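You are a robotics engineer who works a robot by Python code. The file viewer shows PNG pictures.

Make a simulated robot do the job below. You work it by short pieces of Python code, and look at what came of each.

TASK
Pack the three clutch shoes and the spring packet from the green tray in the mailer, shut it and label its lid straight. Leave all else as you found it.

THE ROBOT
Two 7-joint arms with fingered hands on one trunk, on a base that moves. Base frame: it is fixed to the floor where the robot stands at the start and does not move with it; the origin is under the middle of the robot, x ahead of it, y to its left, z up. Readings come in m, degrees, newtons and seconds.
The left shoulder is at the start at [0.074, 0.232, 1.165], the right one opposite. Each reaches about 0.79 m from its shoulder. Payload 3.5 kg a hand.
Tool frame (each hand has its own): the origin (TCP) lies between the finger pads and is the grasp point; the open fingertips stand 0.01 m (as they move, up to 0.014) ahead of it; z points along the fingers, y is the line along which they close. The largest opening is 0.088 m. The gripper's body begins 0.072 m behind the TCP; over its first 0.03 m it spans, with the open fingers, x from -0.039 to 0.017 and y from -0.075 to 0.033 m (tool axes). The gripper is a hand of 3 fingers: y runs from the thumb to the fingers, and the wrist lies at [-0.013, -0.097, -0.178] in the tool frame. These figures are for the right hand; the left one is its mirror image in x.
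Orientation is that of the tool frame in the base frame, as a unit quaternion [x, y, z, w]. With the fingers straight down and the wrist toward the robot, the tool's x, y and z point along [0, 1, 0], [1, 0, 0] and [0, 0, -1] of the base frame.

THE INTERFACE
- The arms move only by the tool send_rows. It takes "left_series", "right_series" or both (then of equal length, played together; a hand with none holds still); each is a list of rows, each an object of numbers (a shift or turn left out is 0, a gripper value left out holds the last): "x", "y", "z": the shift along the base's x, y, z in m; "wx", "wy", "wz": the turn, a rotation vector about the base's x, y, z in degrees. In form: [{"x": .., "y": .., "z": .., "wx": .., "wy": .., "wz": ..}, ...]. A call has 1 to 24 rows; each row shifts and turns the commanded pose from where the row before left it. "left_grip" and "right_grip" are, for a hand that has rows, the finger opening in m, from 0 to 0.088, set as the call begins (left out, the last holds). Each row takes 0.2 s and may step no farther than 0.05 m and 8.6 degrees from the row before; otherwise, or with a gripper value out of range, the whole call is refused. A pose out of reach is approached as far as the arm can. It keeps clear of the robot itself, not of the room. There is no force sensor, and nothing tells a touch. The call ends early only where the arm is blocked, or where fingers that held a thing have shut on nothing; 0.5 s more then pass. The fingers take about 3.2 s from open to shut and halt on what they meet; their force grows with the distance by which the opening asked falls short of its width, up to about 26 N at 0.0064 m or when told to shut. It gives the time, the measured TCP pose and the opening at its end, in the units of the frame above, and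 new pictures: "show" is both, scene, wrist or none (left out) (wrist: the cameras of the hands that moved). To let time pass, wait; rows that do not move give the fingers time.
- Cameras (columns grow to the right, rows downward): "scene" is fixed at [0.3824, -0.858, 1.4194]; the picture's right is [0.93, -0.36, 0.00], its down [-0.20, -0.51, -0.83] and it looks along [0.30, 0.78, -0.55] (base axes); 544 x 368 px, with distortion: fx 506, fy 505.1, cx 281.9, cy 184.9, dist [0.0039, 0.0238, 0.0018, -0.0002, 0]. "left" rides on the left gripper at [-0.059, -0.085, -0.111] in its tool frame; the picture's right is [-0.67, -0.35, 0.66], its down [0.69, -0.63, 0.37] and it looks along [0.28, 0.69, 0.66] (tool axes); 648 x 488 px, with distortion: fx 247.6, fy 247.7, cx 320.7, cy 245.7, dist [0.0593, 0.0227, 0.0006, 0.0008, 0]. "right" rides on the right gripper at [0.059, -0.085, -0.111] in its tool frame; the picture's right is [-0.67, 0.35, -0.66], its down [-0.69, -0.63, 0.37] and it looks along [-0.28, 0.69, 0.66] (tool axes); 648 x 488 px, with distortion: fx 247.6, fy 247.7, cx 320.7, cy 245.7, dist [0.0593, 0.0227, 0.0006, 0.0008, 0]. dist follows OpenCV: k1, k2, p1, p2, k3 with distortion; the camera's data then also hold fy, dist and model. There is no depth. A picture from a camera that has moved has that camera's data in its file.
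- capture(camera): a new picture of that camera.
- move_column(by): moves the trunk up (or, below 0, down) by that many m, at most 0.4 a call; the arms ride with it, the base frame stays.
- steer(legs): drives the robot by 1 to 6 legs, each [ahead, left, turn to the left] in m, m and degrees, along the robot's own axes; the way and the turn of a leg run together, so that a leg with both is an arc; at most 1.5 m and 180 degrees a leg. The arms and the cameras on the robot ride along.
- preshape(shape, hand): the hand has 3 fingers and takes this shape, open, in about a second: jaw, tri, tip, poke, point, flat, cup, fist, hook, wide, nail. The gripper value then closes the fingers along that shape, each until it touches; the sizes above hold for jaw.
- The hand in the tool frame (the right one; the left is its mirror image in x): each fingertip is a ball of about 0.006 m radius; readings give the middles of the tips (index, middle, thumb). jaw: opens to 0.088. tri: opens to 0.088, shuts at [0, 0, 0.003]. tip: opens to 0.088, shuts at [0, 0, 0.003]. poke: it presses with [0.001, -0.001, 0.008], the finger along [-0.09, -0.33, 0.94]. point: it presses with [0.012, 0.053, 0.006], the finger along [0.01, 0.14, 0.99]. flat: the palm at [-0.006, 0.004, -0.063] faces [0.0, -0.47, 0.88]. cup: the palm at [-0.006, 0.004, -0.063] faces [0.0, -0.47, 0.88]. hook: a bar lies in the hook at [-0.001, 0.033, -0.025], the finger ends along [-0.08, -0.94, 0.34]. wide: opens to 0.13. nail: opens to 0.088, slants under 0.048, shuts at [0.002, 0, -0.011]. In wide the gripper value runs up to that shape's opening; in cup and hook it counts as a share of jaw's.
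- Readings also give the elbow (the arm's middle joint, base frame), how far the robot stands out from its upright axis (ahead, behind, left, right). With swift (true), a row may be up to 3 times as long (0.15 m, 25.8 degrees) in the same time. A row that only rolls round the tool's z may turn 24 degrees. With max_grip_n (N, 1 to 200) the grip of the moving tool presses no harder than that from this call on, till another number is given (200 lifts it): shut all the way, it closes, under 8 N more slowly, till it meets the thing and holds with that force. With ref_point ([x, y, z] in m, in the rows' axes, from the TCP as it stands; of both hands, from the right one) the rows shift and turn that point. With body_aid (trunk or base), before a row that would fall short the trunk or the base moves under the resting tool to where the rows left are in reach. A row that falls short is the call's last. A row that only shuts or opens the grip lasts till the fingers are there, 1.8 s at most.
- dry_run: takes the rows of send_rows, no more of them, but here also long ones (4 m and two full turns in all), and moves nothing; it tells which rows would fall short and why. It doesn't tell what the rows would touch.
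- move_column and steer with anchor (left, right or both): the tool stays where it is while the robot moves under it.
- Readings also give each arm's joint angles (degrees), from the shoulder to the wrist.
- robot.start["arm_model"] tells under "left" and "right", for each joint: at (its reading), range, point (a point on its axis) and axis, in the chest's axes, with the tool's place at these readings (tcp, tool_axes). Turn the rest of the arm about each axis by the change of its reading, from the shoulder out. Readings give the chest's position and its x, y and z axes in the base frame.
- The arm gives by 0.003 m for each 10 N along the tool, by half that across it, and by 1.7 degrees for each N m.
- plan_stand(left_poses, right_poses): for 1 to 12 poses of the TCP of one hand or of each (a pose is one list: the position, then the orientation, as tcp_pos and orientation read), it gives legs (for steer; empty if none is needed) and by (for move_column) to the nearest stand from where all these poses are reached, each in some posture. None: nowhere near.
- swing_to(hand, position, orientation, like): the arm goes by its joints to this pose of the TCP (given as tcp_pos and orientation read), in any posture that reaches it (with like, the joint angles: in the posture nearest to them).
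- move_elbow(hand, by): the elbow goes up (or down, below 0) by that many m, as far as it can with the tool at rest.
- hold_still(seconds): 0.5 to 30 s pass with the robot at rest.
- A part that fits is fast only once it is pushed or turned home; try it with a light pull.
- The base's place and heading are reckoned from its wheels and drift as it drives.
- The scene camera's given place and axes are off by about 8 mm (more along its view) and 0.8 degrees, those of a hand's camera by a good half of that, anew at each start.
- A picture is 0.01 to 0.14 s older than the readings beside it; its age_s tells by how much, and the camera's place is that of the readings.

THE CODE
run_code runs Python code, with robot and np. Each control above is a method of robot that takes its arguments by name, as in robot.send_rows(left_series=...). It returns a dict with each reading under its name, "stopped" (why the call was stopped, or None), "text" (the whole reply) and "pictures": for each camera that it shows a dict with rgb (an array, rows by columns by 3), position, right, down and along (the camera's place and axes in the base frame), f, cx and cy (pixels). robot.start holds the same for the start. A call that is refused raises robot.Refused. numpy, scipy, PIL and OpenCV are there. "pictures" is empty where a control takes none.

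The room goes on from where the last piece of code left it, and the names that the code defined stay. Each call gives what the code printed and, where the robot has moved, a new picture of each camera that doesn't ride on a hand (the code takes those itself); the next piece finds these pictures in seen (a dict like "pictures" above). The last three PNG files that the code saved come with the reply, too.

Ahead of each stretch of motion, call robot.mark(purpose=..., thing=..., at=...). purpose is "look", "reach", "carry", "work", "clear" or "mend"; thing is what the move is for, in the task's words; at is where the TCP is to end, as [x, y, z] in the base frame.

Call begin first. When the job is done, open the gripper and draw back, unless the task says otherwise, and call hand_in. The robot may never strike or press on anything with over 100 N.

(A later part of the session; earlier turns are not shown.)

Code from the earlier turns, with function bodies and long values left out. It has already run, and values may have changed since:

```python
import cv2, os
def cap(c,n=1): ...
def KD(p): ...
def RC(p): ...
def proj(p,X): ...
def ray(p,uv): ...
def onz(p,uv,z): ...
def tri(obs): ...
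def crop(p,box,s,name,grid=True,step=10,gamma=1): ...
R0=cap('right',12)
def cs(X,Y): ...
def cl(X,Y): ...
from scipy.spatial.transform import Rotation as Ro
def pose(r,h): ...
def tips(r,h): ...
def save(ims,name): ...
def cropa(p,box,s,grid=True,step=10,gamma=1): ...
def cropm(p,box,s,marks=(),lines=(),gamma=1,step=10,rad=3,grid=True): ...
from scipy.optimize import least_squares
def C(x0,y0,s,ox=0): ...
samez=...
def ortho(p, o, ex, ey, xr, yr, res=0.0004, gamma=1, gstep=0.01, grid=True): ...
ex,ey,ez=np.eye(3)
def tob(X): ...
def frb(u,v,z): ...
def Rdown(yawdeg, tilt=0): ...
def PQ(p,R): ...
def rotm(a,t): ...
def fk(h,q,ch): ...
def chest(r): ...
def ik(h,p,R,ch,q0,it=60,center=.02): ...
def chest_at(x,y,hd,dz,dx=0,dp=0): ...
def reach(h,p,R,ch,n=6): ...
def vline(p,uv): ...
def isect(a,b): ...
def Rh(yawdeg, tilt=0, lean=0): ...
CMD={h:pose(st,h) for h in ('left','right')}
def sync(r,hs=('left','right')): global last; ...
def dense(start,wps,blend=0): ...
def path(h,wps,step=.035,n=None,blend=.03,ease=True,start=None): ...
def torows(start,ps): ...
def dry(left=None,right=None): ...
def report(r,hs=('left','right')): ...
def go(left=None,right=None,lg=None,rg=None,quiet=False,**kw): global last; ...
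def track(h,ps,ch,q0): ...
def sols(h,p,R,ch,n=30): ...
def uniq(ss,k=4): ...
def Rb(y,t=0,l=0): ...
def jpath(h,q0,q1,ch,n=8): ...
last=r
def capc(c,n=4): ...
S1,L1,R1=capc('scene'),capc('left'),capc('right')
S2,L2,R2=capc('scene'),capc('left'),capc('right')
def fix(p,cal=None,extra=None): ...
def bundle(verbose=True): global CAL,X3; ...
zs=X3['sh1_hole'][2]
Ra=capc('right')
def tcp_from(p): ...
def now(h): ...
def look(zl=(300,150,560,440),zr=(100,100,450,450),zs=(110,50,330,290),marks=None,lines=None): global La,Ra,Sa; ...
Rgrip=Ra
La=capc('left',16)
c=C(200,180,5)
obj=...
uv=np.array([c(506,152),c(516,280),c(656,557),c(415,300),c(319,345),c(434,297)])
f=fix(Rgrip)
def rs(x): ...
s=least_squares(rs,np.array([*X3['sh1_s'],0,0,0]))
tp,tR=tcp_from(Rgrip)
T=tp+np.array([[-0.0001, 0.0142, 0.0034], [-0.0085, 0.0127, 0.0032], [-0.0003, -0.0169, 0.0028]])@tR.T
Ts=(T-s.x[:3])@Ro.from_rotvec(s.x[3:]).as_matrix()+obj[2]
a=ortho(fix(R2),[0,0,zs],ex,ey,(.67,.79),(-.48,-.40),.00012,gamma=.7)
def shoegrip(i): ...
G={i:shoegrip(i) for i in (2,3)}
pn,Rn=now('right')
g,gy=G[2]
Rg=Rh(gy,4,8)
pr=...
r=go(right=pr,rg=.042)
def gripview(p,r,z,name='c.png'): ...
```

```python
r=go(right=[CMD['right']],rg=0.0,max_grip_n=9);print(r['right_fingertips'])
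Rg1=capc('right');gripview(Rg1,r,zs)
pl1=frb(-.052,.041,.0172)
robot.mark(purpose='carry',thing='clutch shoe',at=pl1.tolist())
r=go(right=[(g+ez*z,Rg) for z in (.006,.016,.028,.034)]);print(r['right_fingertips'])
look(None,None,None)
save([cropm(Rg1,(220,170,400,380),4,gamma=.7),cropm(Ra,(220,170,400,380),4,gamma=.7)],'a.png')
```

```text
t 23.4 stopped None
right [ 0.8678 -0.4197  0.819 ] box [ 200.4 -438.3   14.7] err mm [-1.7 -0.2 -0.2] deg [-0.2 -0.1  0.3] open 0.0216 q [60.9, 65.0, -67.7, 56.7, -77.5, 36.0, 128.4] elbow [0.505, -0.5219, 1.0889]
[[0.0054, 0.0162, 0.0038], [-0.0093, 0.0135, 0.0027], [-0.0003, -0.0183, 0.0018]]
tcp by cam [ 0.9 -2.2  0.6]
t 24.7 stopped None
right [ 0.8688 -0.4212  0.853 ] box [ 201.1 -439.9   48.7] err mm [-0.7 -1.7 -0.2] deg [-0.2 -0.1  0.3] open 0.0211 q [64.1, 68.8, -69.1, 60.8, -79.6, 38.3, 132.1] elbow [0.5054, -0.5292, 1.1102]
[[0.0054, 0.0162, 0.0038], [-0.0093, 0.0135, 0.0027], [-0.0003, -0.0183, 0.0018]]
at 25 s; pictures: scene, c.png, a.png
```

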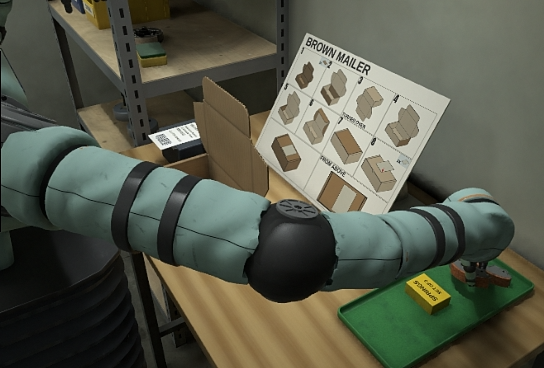

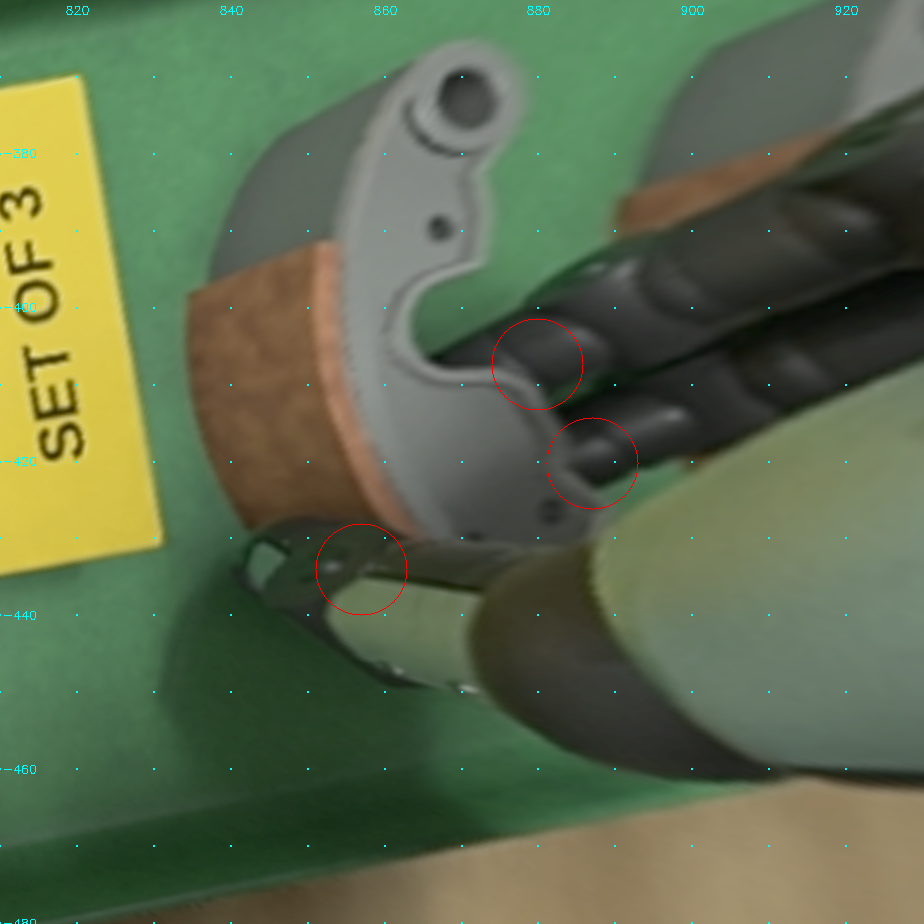

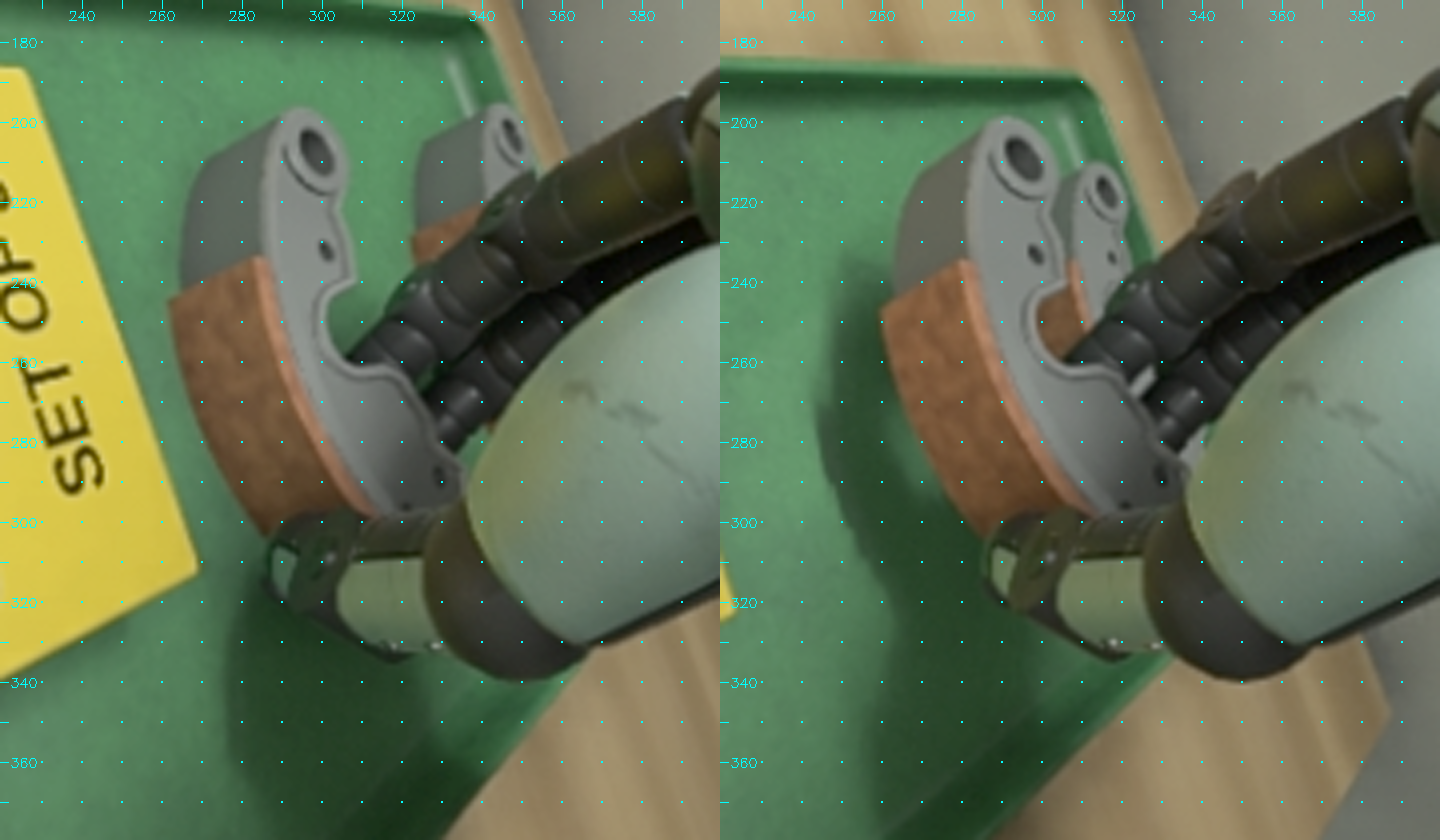

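```python
def held(r,o0,tol=.0015):
    f=r['right_fingertips'];print(f,r['right_opening'])
    assert r['right_opening']>o0-tol and f[0][0]-f[1][0]>.0115,'grip changed'
Rp=Rb(93,4,8)
pr=path('right',[(frb(.06,-.33,.052),Rb(60,4,8)),(frb(-.06,-.22,.06),Rb(88,4,8)),(frb(-.064,-.165,.098),Rp),(frb(-.058,.036,.098),Rp),(frb(-.054,.041,.06),Rp)],step=.03,blend=.025)
for p,R in pr: print((tob(p)*1000).round(),end=' ')
print()
dry(right=pr)
r=go(right=pr[:10]);held(r,.0211)
Rb_=capc('right')
save([cropm(Ra,(220,170,400,380),4,gamma=.7),cropm(Rb_,(220,170,400,380),4,gamma=.7)],'a.png')
```

```text
[ 188. -428.   49.] [ 165. -410.   50.] [ 141. -392.   50.] [ 118. -374.   51.] [  95. -357.   51.] [  72. -339.   52.] [  49. -320.   53.] [  27. -299.   54.] [   5. -280.   56.] [ -17. -260.   57.] [ -38. -240.   59.] [ -56. -219.   63.] [ -62. -196.   76.] [ -63. -172.   91.] [ -63. -145.   98.] [ -63. -116.   98.] [-62. -86.  98.] [-61. -57.  98.] [-60. -26.  98.] [-59.   3.  98.] [-58.  28.  93.] [-55.  39.  73.] [-54.  41.  60.] 
every row is in reach
right fingertips at the last pose, as now bent (base frame): [[0.513, 0.013, 0.861], [0.527, 0.015, 0.863], [0.527, -0.018, 0.86]]
t 27.1 stopped None
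right [ 0.6187 -0.2888  0.8626] box [ -17.7 -260.4   58.3] err mm [-1.  -0.8  1.2] deg [ 0.1 -0.6  0. ] open 0.0216 q [51.5, 88.1, -65.3, 117.5, -77.5, 36.7, 112.1] elbow [0.4338, -0.5984, 1.1458]
[[0.0054, 0.0162, 0.0038], [-0.0093, 0.0135, 0.0027], [-0.0003, -0.0183, 0.0018]] 0.0216
at 27 s; pictures: scene, a.png
```

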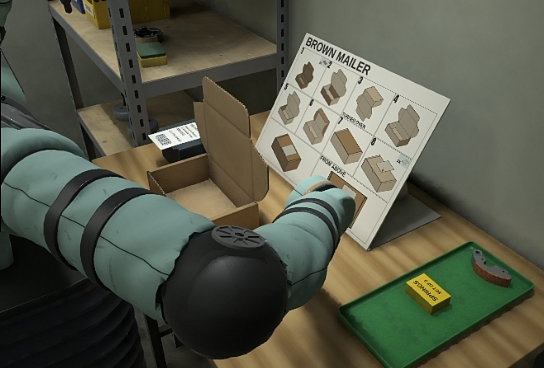

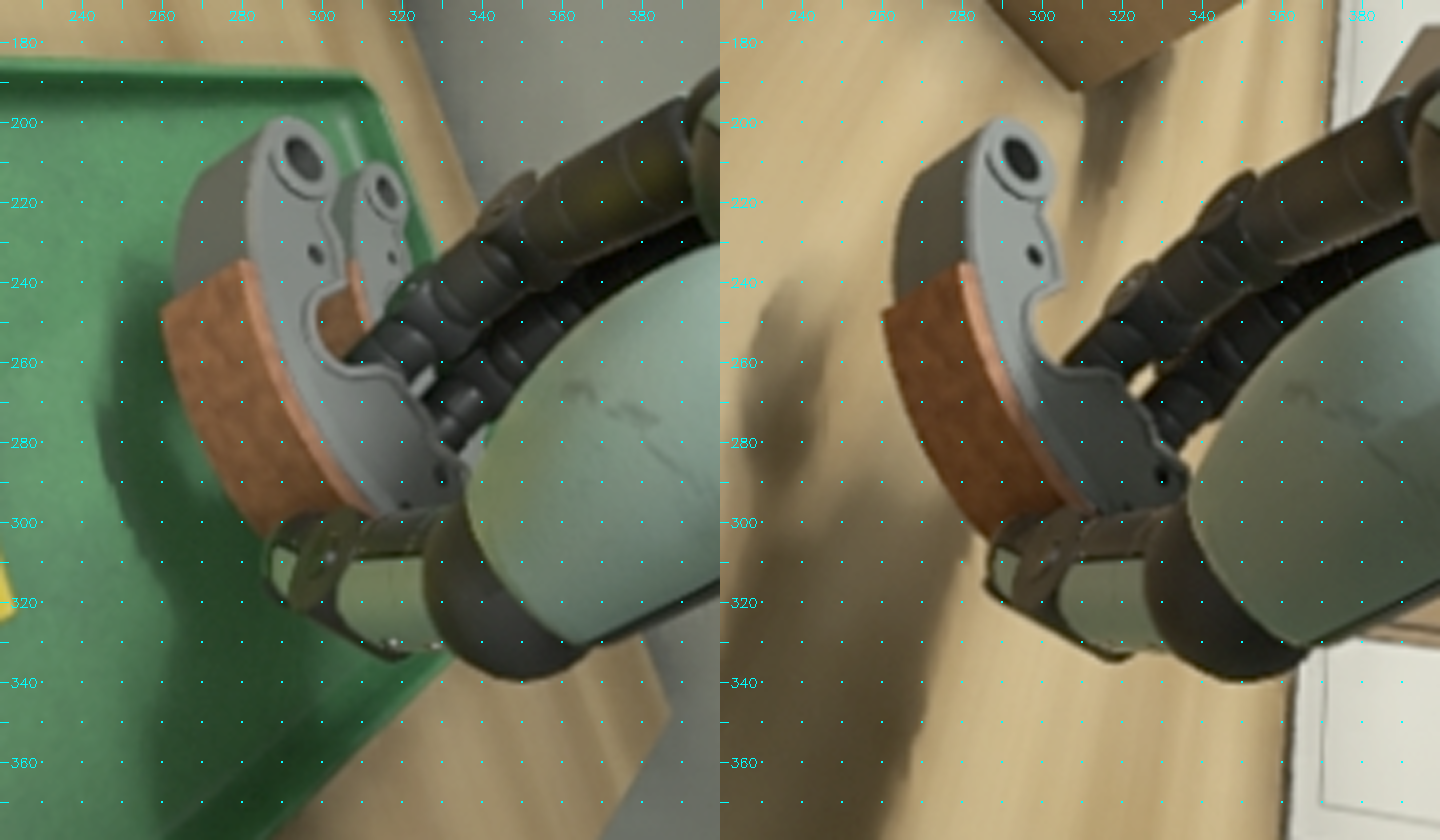

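```python
rest=pr[10:]+[(frb(-.053,.041,z),Rp) for z in (.042,.028,.021)]+[(pl1,Rp)]
r=go(right=rest);held(r,.0211)
look(zr=(150,100,450,400),zs=None)
```

```text
t 31.4 stopped None
right [ 0.5263 -0.0012  0.8202] box [-51.   39.8  15.9] err mm [ 1.2 -1.  -1.3] deg [ 0.1 -0.  -0.2] open 0.0207 q [66.0, 37.9, -75.2, 110.5, -131.0, 50.4, 157.3] elbow [0.5452, -0.396, 1.0345]
[[0.0054, 0.0162, 0.0038], [-0.0094, 0.0141, 0.0045], [-0.0015, -0.0181, 0.0028]] 0.0207
at 31 s; pictures: scene, a.png, b.png
```

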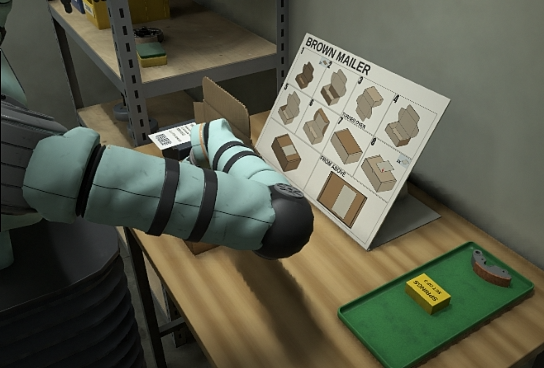

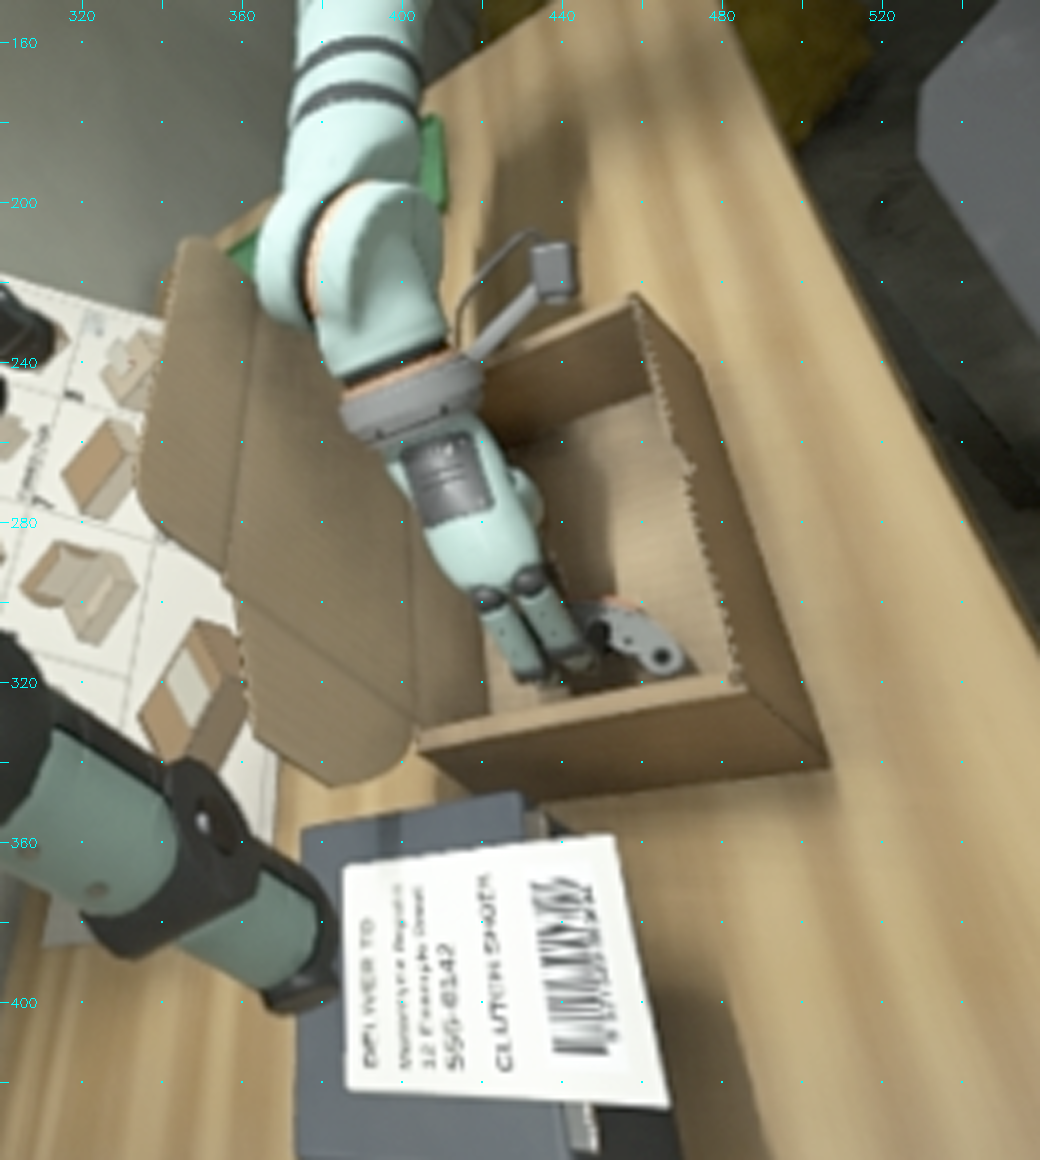

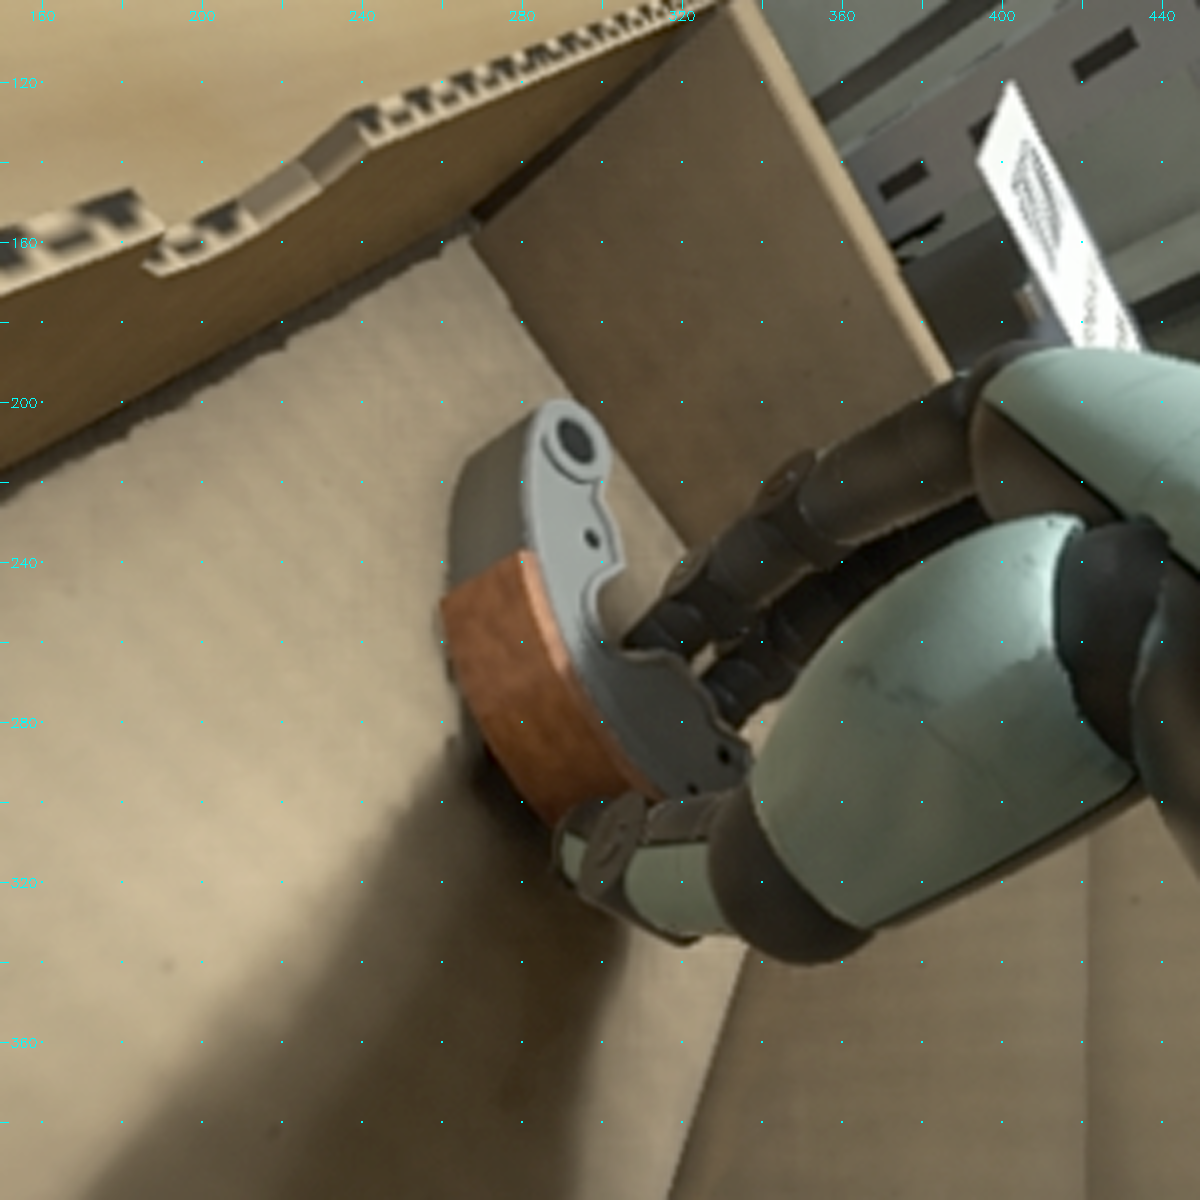

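```python
robot.mark(purpose='clear',thing='clutch shoe',at=frb(-.06,.04,.09).tolist())
r=go(right=[CMD['right']],rg=.035,quiet=True)
g,gy=G[3];Rg=Rh(gy,8,8)
robot.mark(purpose='reach',thing='clutch shoe',at=g.tolist())
pr=path('right',[(frb(-.056,.04,.06),Rp),(frb(-.064,.0,.1),Rp),(frb(-.066,-.18,.1),Rb(88,4,8)),(frb(.02,-.31,.095),Rb(60,6,8)),(g+np.array([-.012,0,.065]),Rg),(g+ez*.02,Rg)],step=.038,blend=.025)+path('right',[(g,Rg)],n=2,start=(g+ez*.02,Rg))
print(len(pr));dry(right=pr[:24])
r=go(right=pr);print(r['right_fingertips'])
look((300,150,560,440),(200,170,420,390),None)
gripview(Ra,r,zs)
```

```text
23
every row is in reach
right fingertips at the last pose, as now bent (base frame): [[0.947, -0.391, 0.818], [0.956, -0.402, 0.819], [0.912, -0.421, 0.814]]
t 37.9 stopped None
right [ 0.933  -0.4089  0.8173] box [ 266.4 -440.6   13. ] err mm [ 1.2 -1.5 -1.9] deg [ 0.1 -0.2  0.1] open 0.0353 q [67.4, 45.8, -57.7, 21.4, -75.0, 43.1, 109.3] elbow [0.5486, -0.4292, 1.0641]
[[0.0052, 0.0224, 0.0032], [-0.009, 0.0236, 0.0042], [-0.0003, -0.0241, 0.0024]]
tcp by cam [ 3.2 -2.5  1.2]
at 38 s; pictures: scene, a.png, b.png, c.png
```

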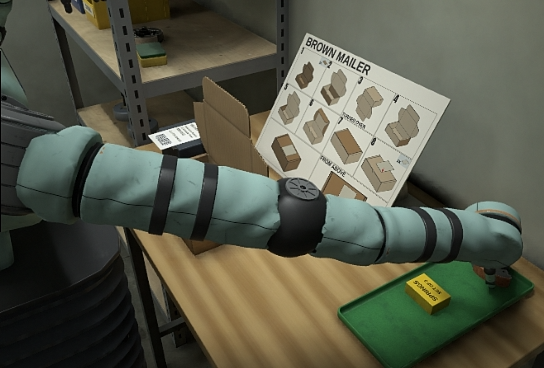

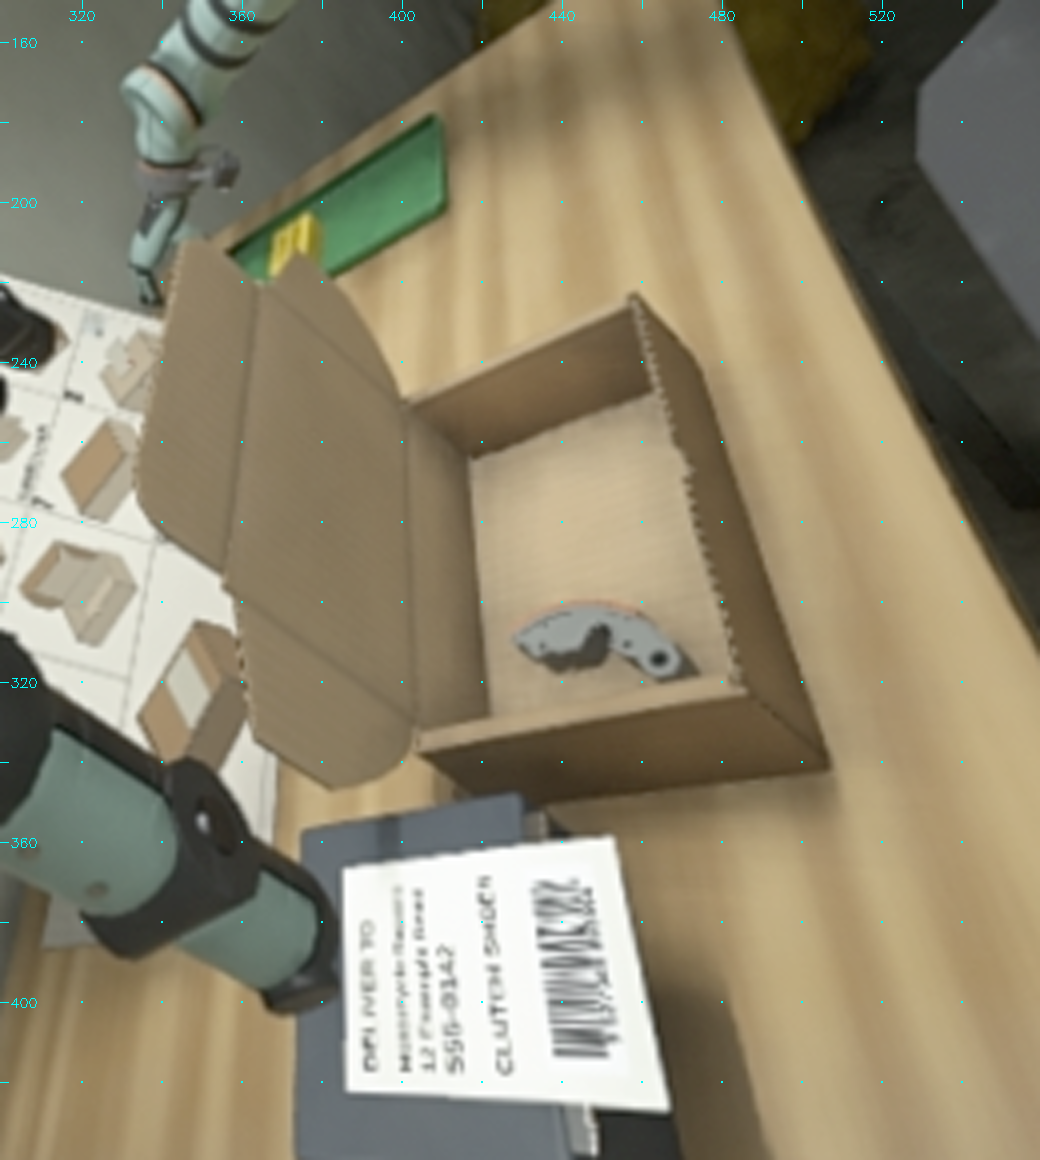

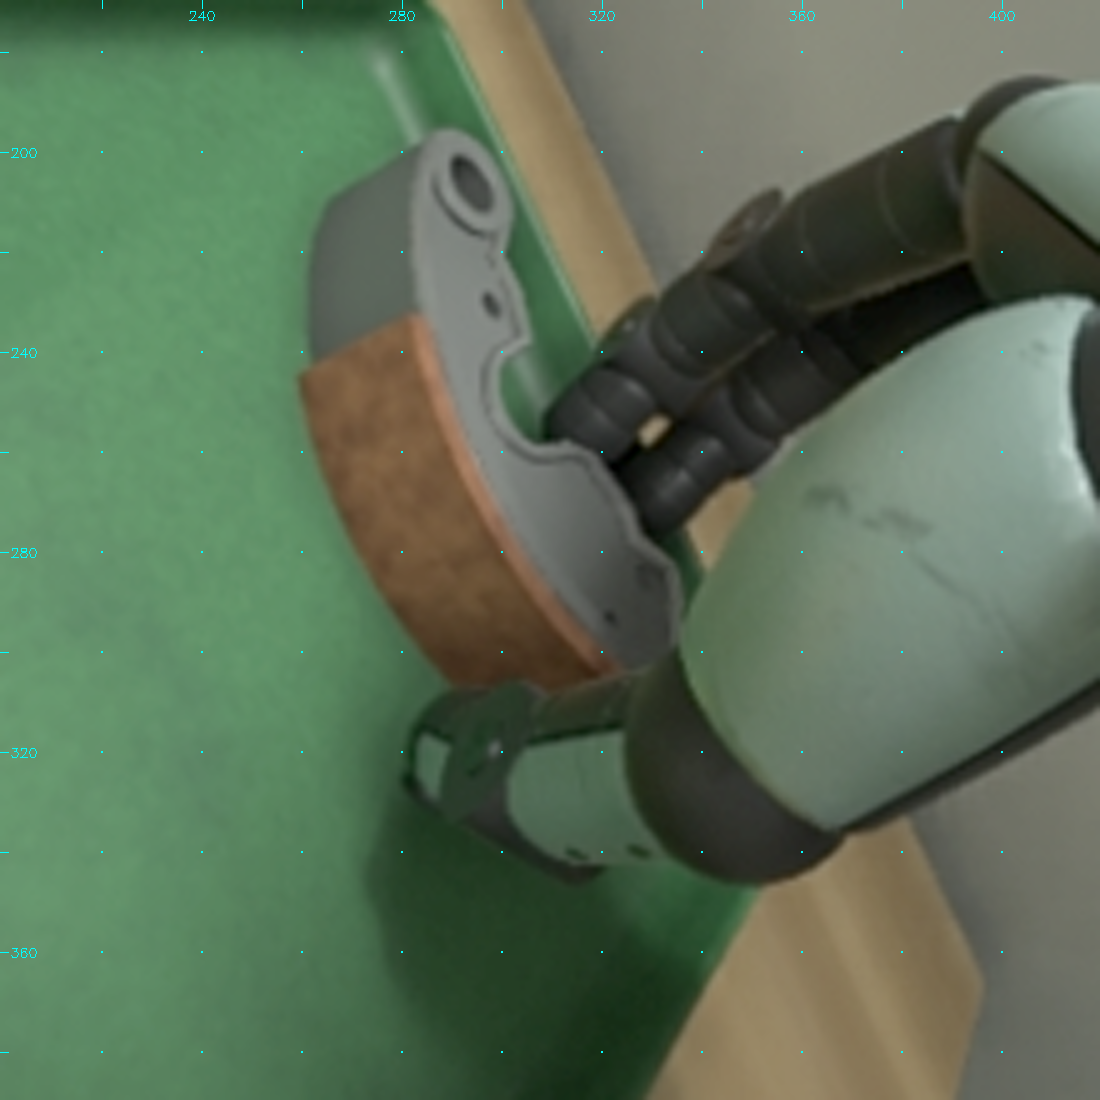

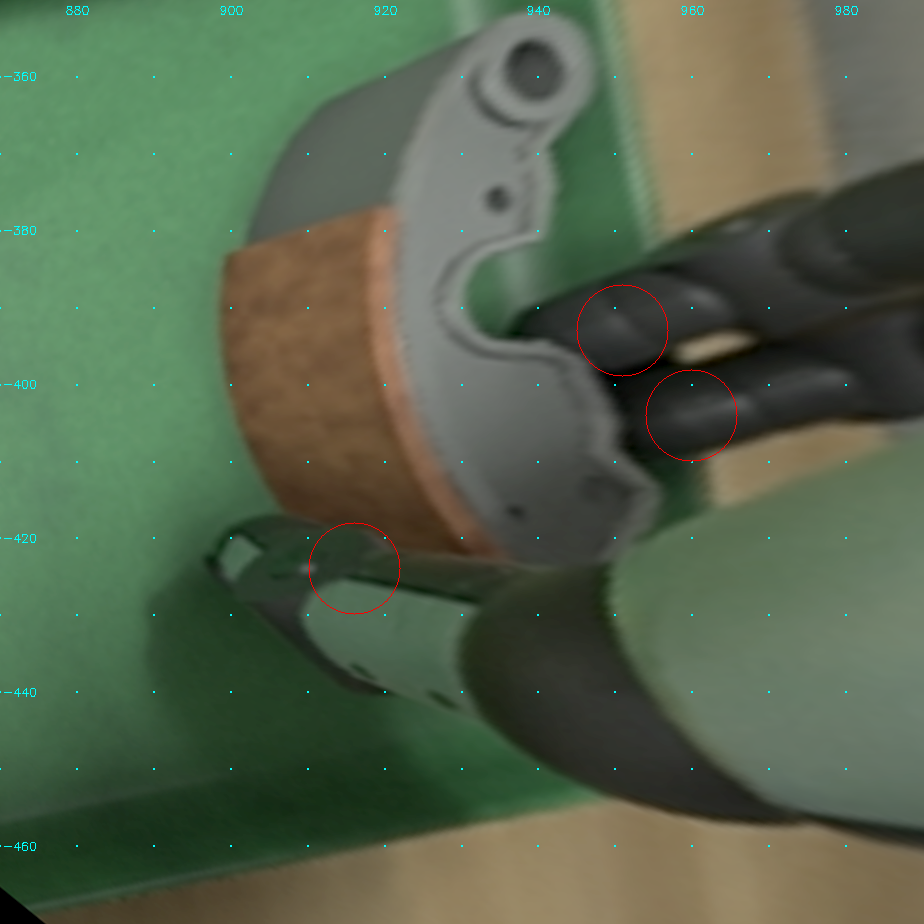

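```python
r=go(right=[CMD['right']],rg=0.0,max_grip_n=9,quiet=True);held(r,.021,.002);o=r['right_opening']
Rg1=capc('right')
pl2=frb(-.054,-.004,.0168);Rp=Rb(92,8,8)
robot.mark(purpose='carry',thing='clutch shoe',at=pl2.tolist())
up=[(g+ez*z,Rg) for z in (.006,.018)]
pr=up+path('right',[(g+np.array([-.012,0,.036]),Rg),(frb(.06,-.33,.054),Rb(60,8,8)),(frb(-.06,-.22,.06),Rb(88,8,8)),(frb(-.066,-.165,.098),Rp),(frb(-.06,-.008,.098),Rp),(frb(-.056,-.004,.06),Rp)],step=.03,blend=.025,start=up[-1])
r=go(right=pr[:10]);held(r,o)
Rb_=capc('right')
save([cropm(Rg1,(220,170,400,380),4,gamma=.7),cropm(Rb_,(220,170,400,380),4,gamma=.7)],'c.png')
r=go(right=pr[10:]+[(frb(-.055,-.004,z),Rp) for z in (.042,.028,.021)]+[(pl2,Rp)]);held(r,o)
look(zr=(150,100,450,400),zs=None)
```

```text
[[0.0052, 0.0159, 0.0028], [-0.01, 0.0153, 0.0027], [-0.0001, -0.0166, 0.001]] 0.0217
t 42.6 stopped None
right [ 0.7283 -0.3481  0.8579] box [  77.9 -340.3   53.6] err mm [-1.1 -0.1 -0.1] deg [-0.1  0.1 -0.1] open 0.0214 q [46.4, 83.0, -56.4, 96.7, -71.5, 36.2, 113.8] elbow [0.4395, -0.5932, 1.1219]
[[0.0052, 0.0159, 0.0028], [-0.01, 0.0153, 0.0027], [0.0005, -0.0183, 0.0022]] 0.0214
t 46.8 stopped None
right [ 0.5304 -0.0441  0.8216] box [-55.5  -3.   17.3] err mm [-1.7  0.6  0.5] deg [-0.1  0.2 -0.1] open 0.0214 q [59.7, 46.7, -71.6, 115.3, -124.9, 45.4, 150.4] elbow [0.5264, -0.447, 1.0265]
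[[0.0052, 0.0159, 0.0028], [-0.01, 0.0153, 0.0027], [0.0005, -0.0183, 0.0022]] 0.0214
at 47 s; pictures: scene, c.png, a.png, b.png
```

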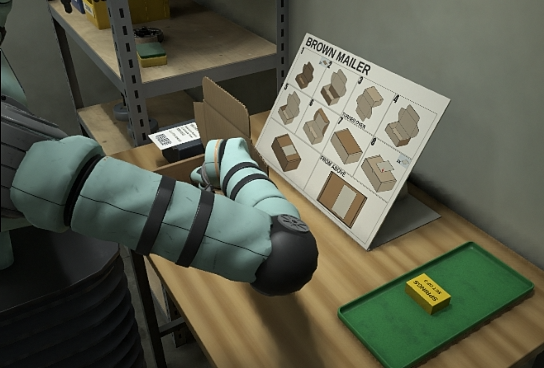

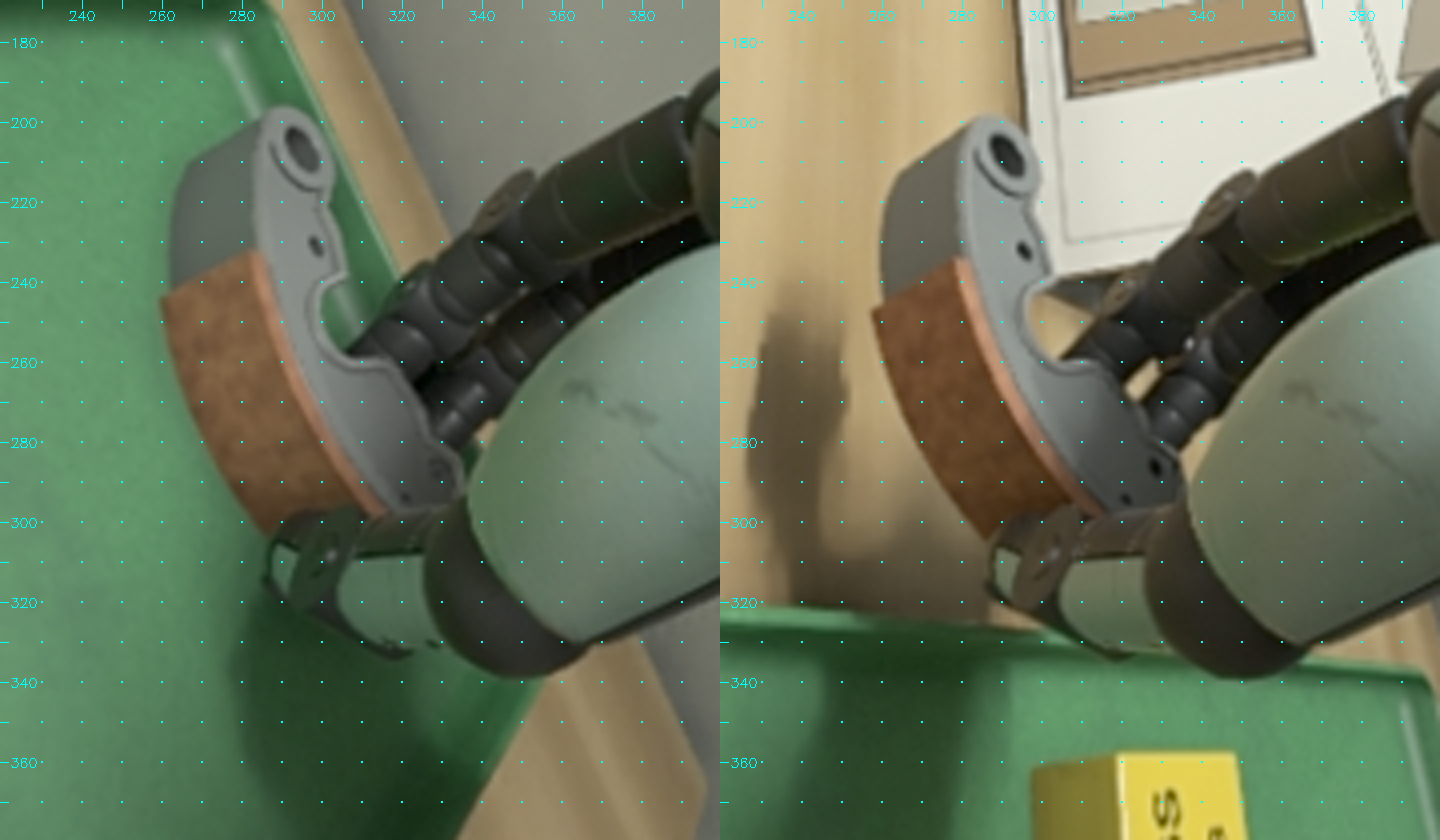

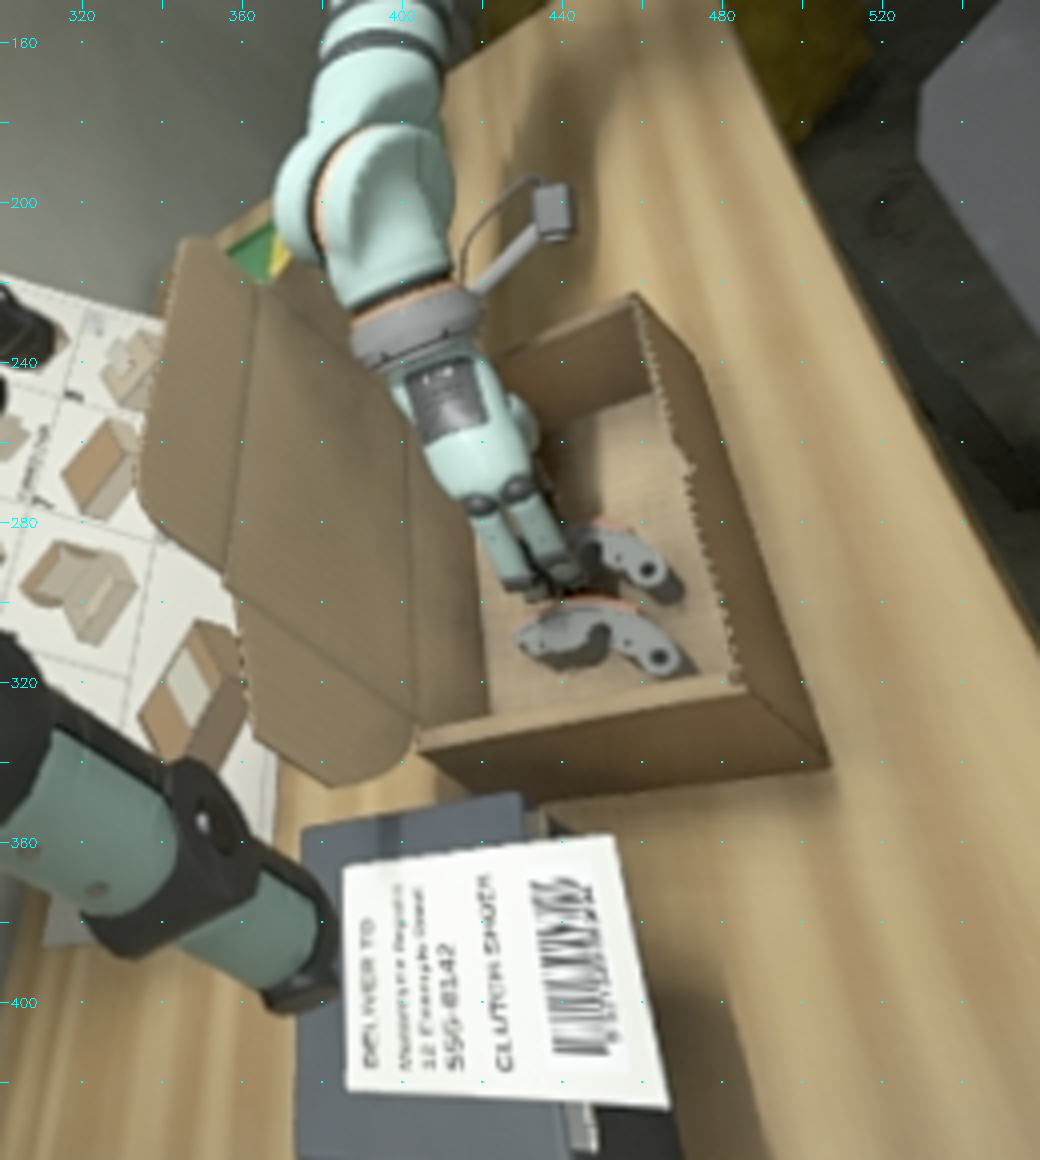

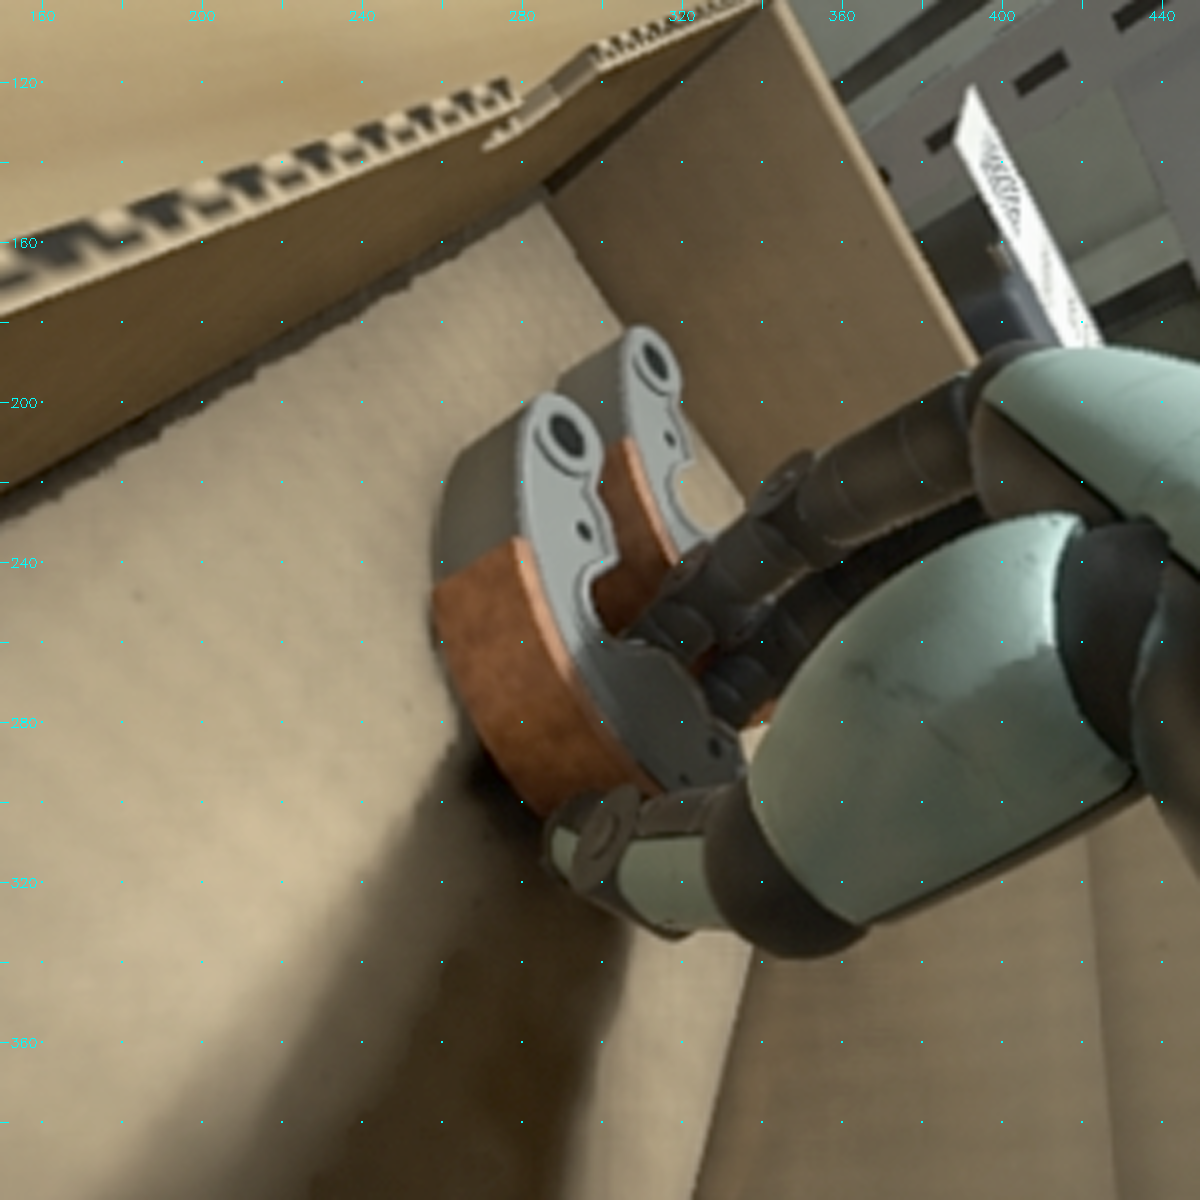

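```python
robot.mark(purpose='clear',thing='clutch shoe',at=frb(-.057,-.005,.05).tolist())
r=go(right=[CMD['right']],rg=.031,quiet=True)
r=go(right=[(frb(-.055,-.004,.03),Rp),(frb(-.057,-.005,.05),Rp)],quiet=True)
g=np.mean([X3[k] for k in samez[2]],0);g[2]=.8192;Rg=Rh(10.4,0,4)
robot.mark(purpose='reach',thing='spring packet',at=g.tolist())
pr=path('right',[(frb(-.062,-.02,.095),Rp),(frb(-.066,-.19,.1),Rb(80,6,8)),(frb(.02,-.32,.095),Rb(40,3,6)),(g+np.array([-.004,0,.065]),Rg),(g+ez*.02,Rg)],step=.038,blend=.025)+path('right',[(g,Rg)],n=2,start=(g+ez*.02,Rg))
print(len(pr));dry(right=pr[:24])
r=go(right=pr,rg=.056);print(r['right_fingertips'])
look((300,150,560,440),(200,170,420,390),None)
gripview(Ra,r,.8263)
```

```text
21
every row is in reach
right fingertips at the last pose, as now bent (base frame): [[0.822, -0.394, 0.816], [0.825, -0.407, 0.817], [0.78, -0.406, 0.817]]
t 54.7 stopped None
right [ 0.803  -0.4024  0.819 ] box [ 140.3 -408.4   14.7] err mm [ 0.2 -0.2 -0.2] deg [-0.1 -0.1 -0.2] open 0.0539 q [30.3, 47.8, -10.2, 86.2, -164.5, 77.4, 172.7] elbow [0.4385, -0.519, 0.9656]
[[0.0046, 0.0341, 0.0038], [-0.0091, 0.0334, 0.0034], [0.0001, -0.0338, 0.0016]]
tcp by cam [-1.2 -2.   0.6]
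at 55 s; pictures: scene, a.png, b.png, c.png
```

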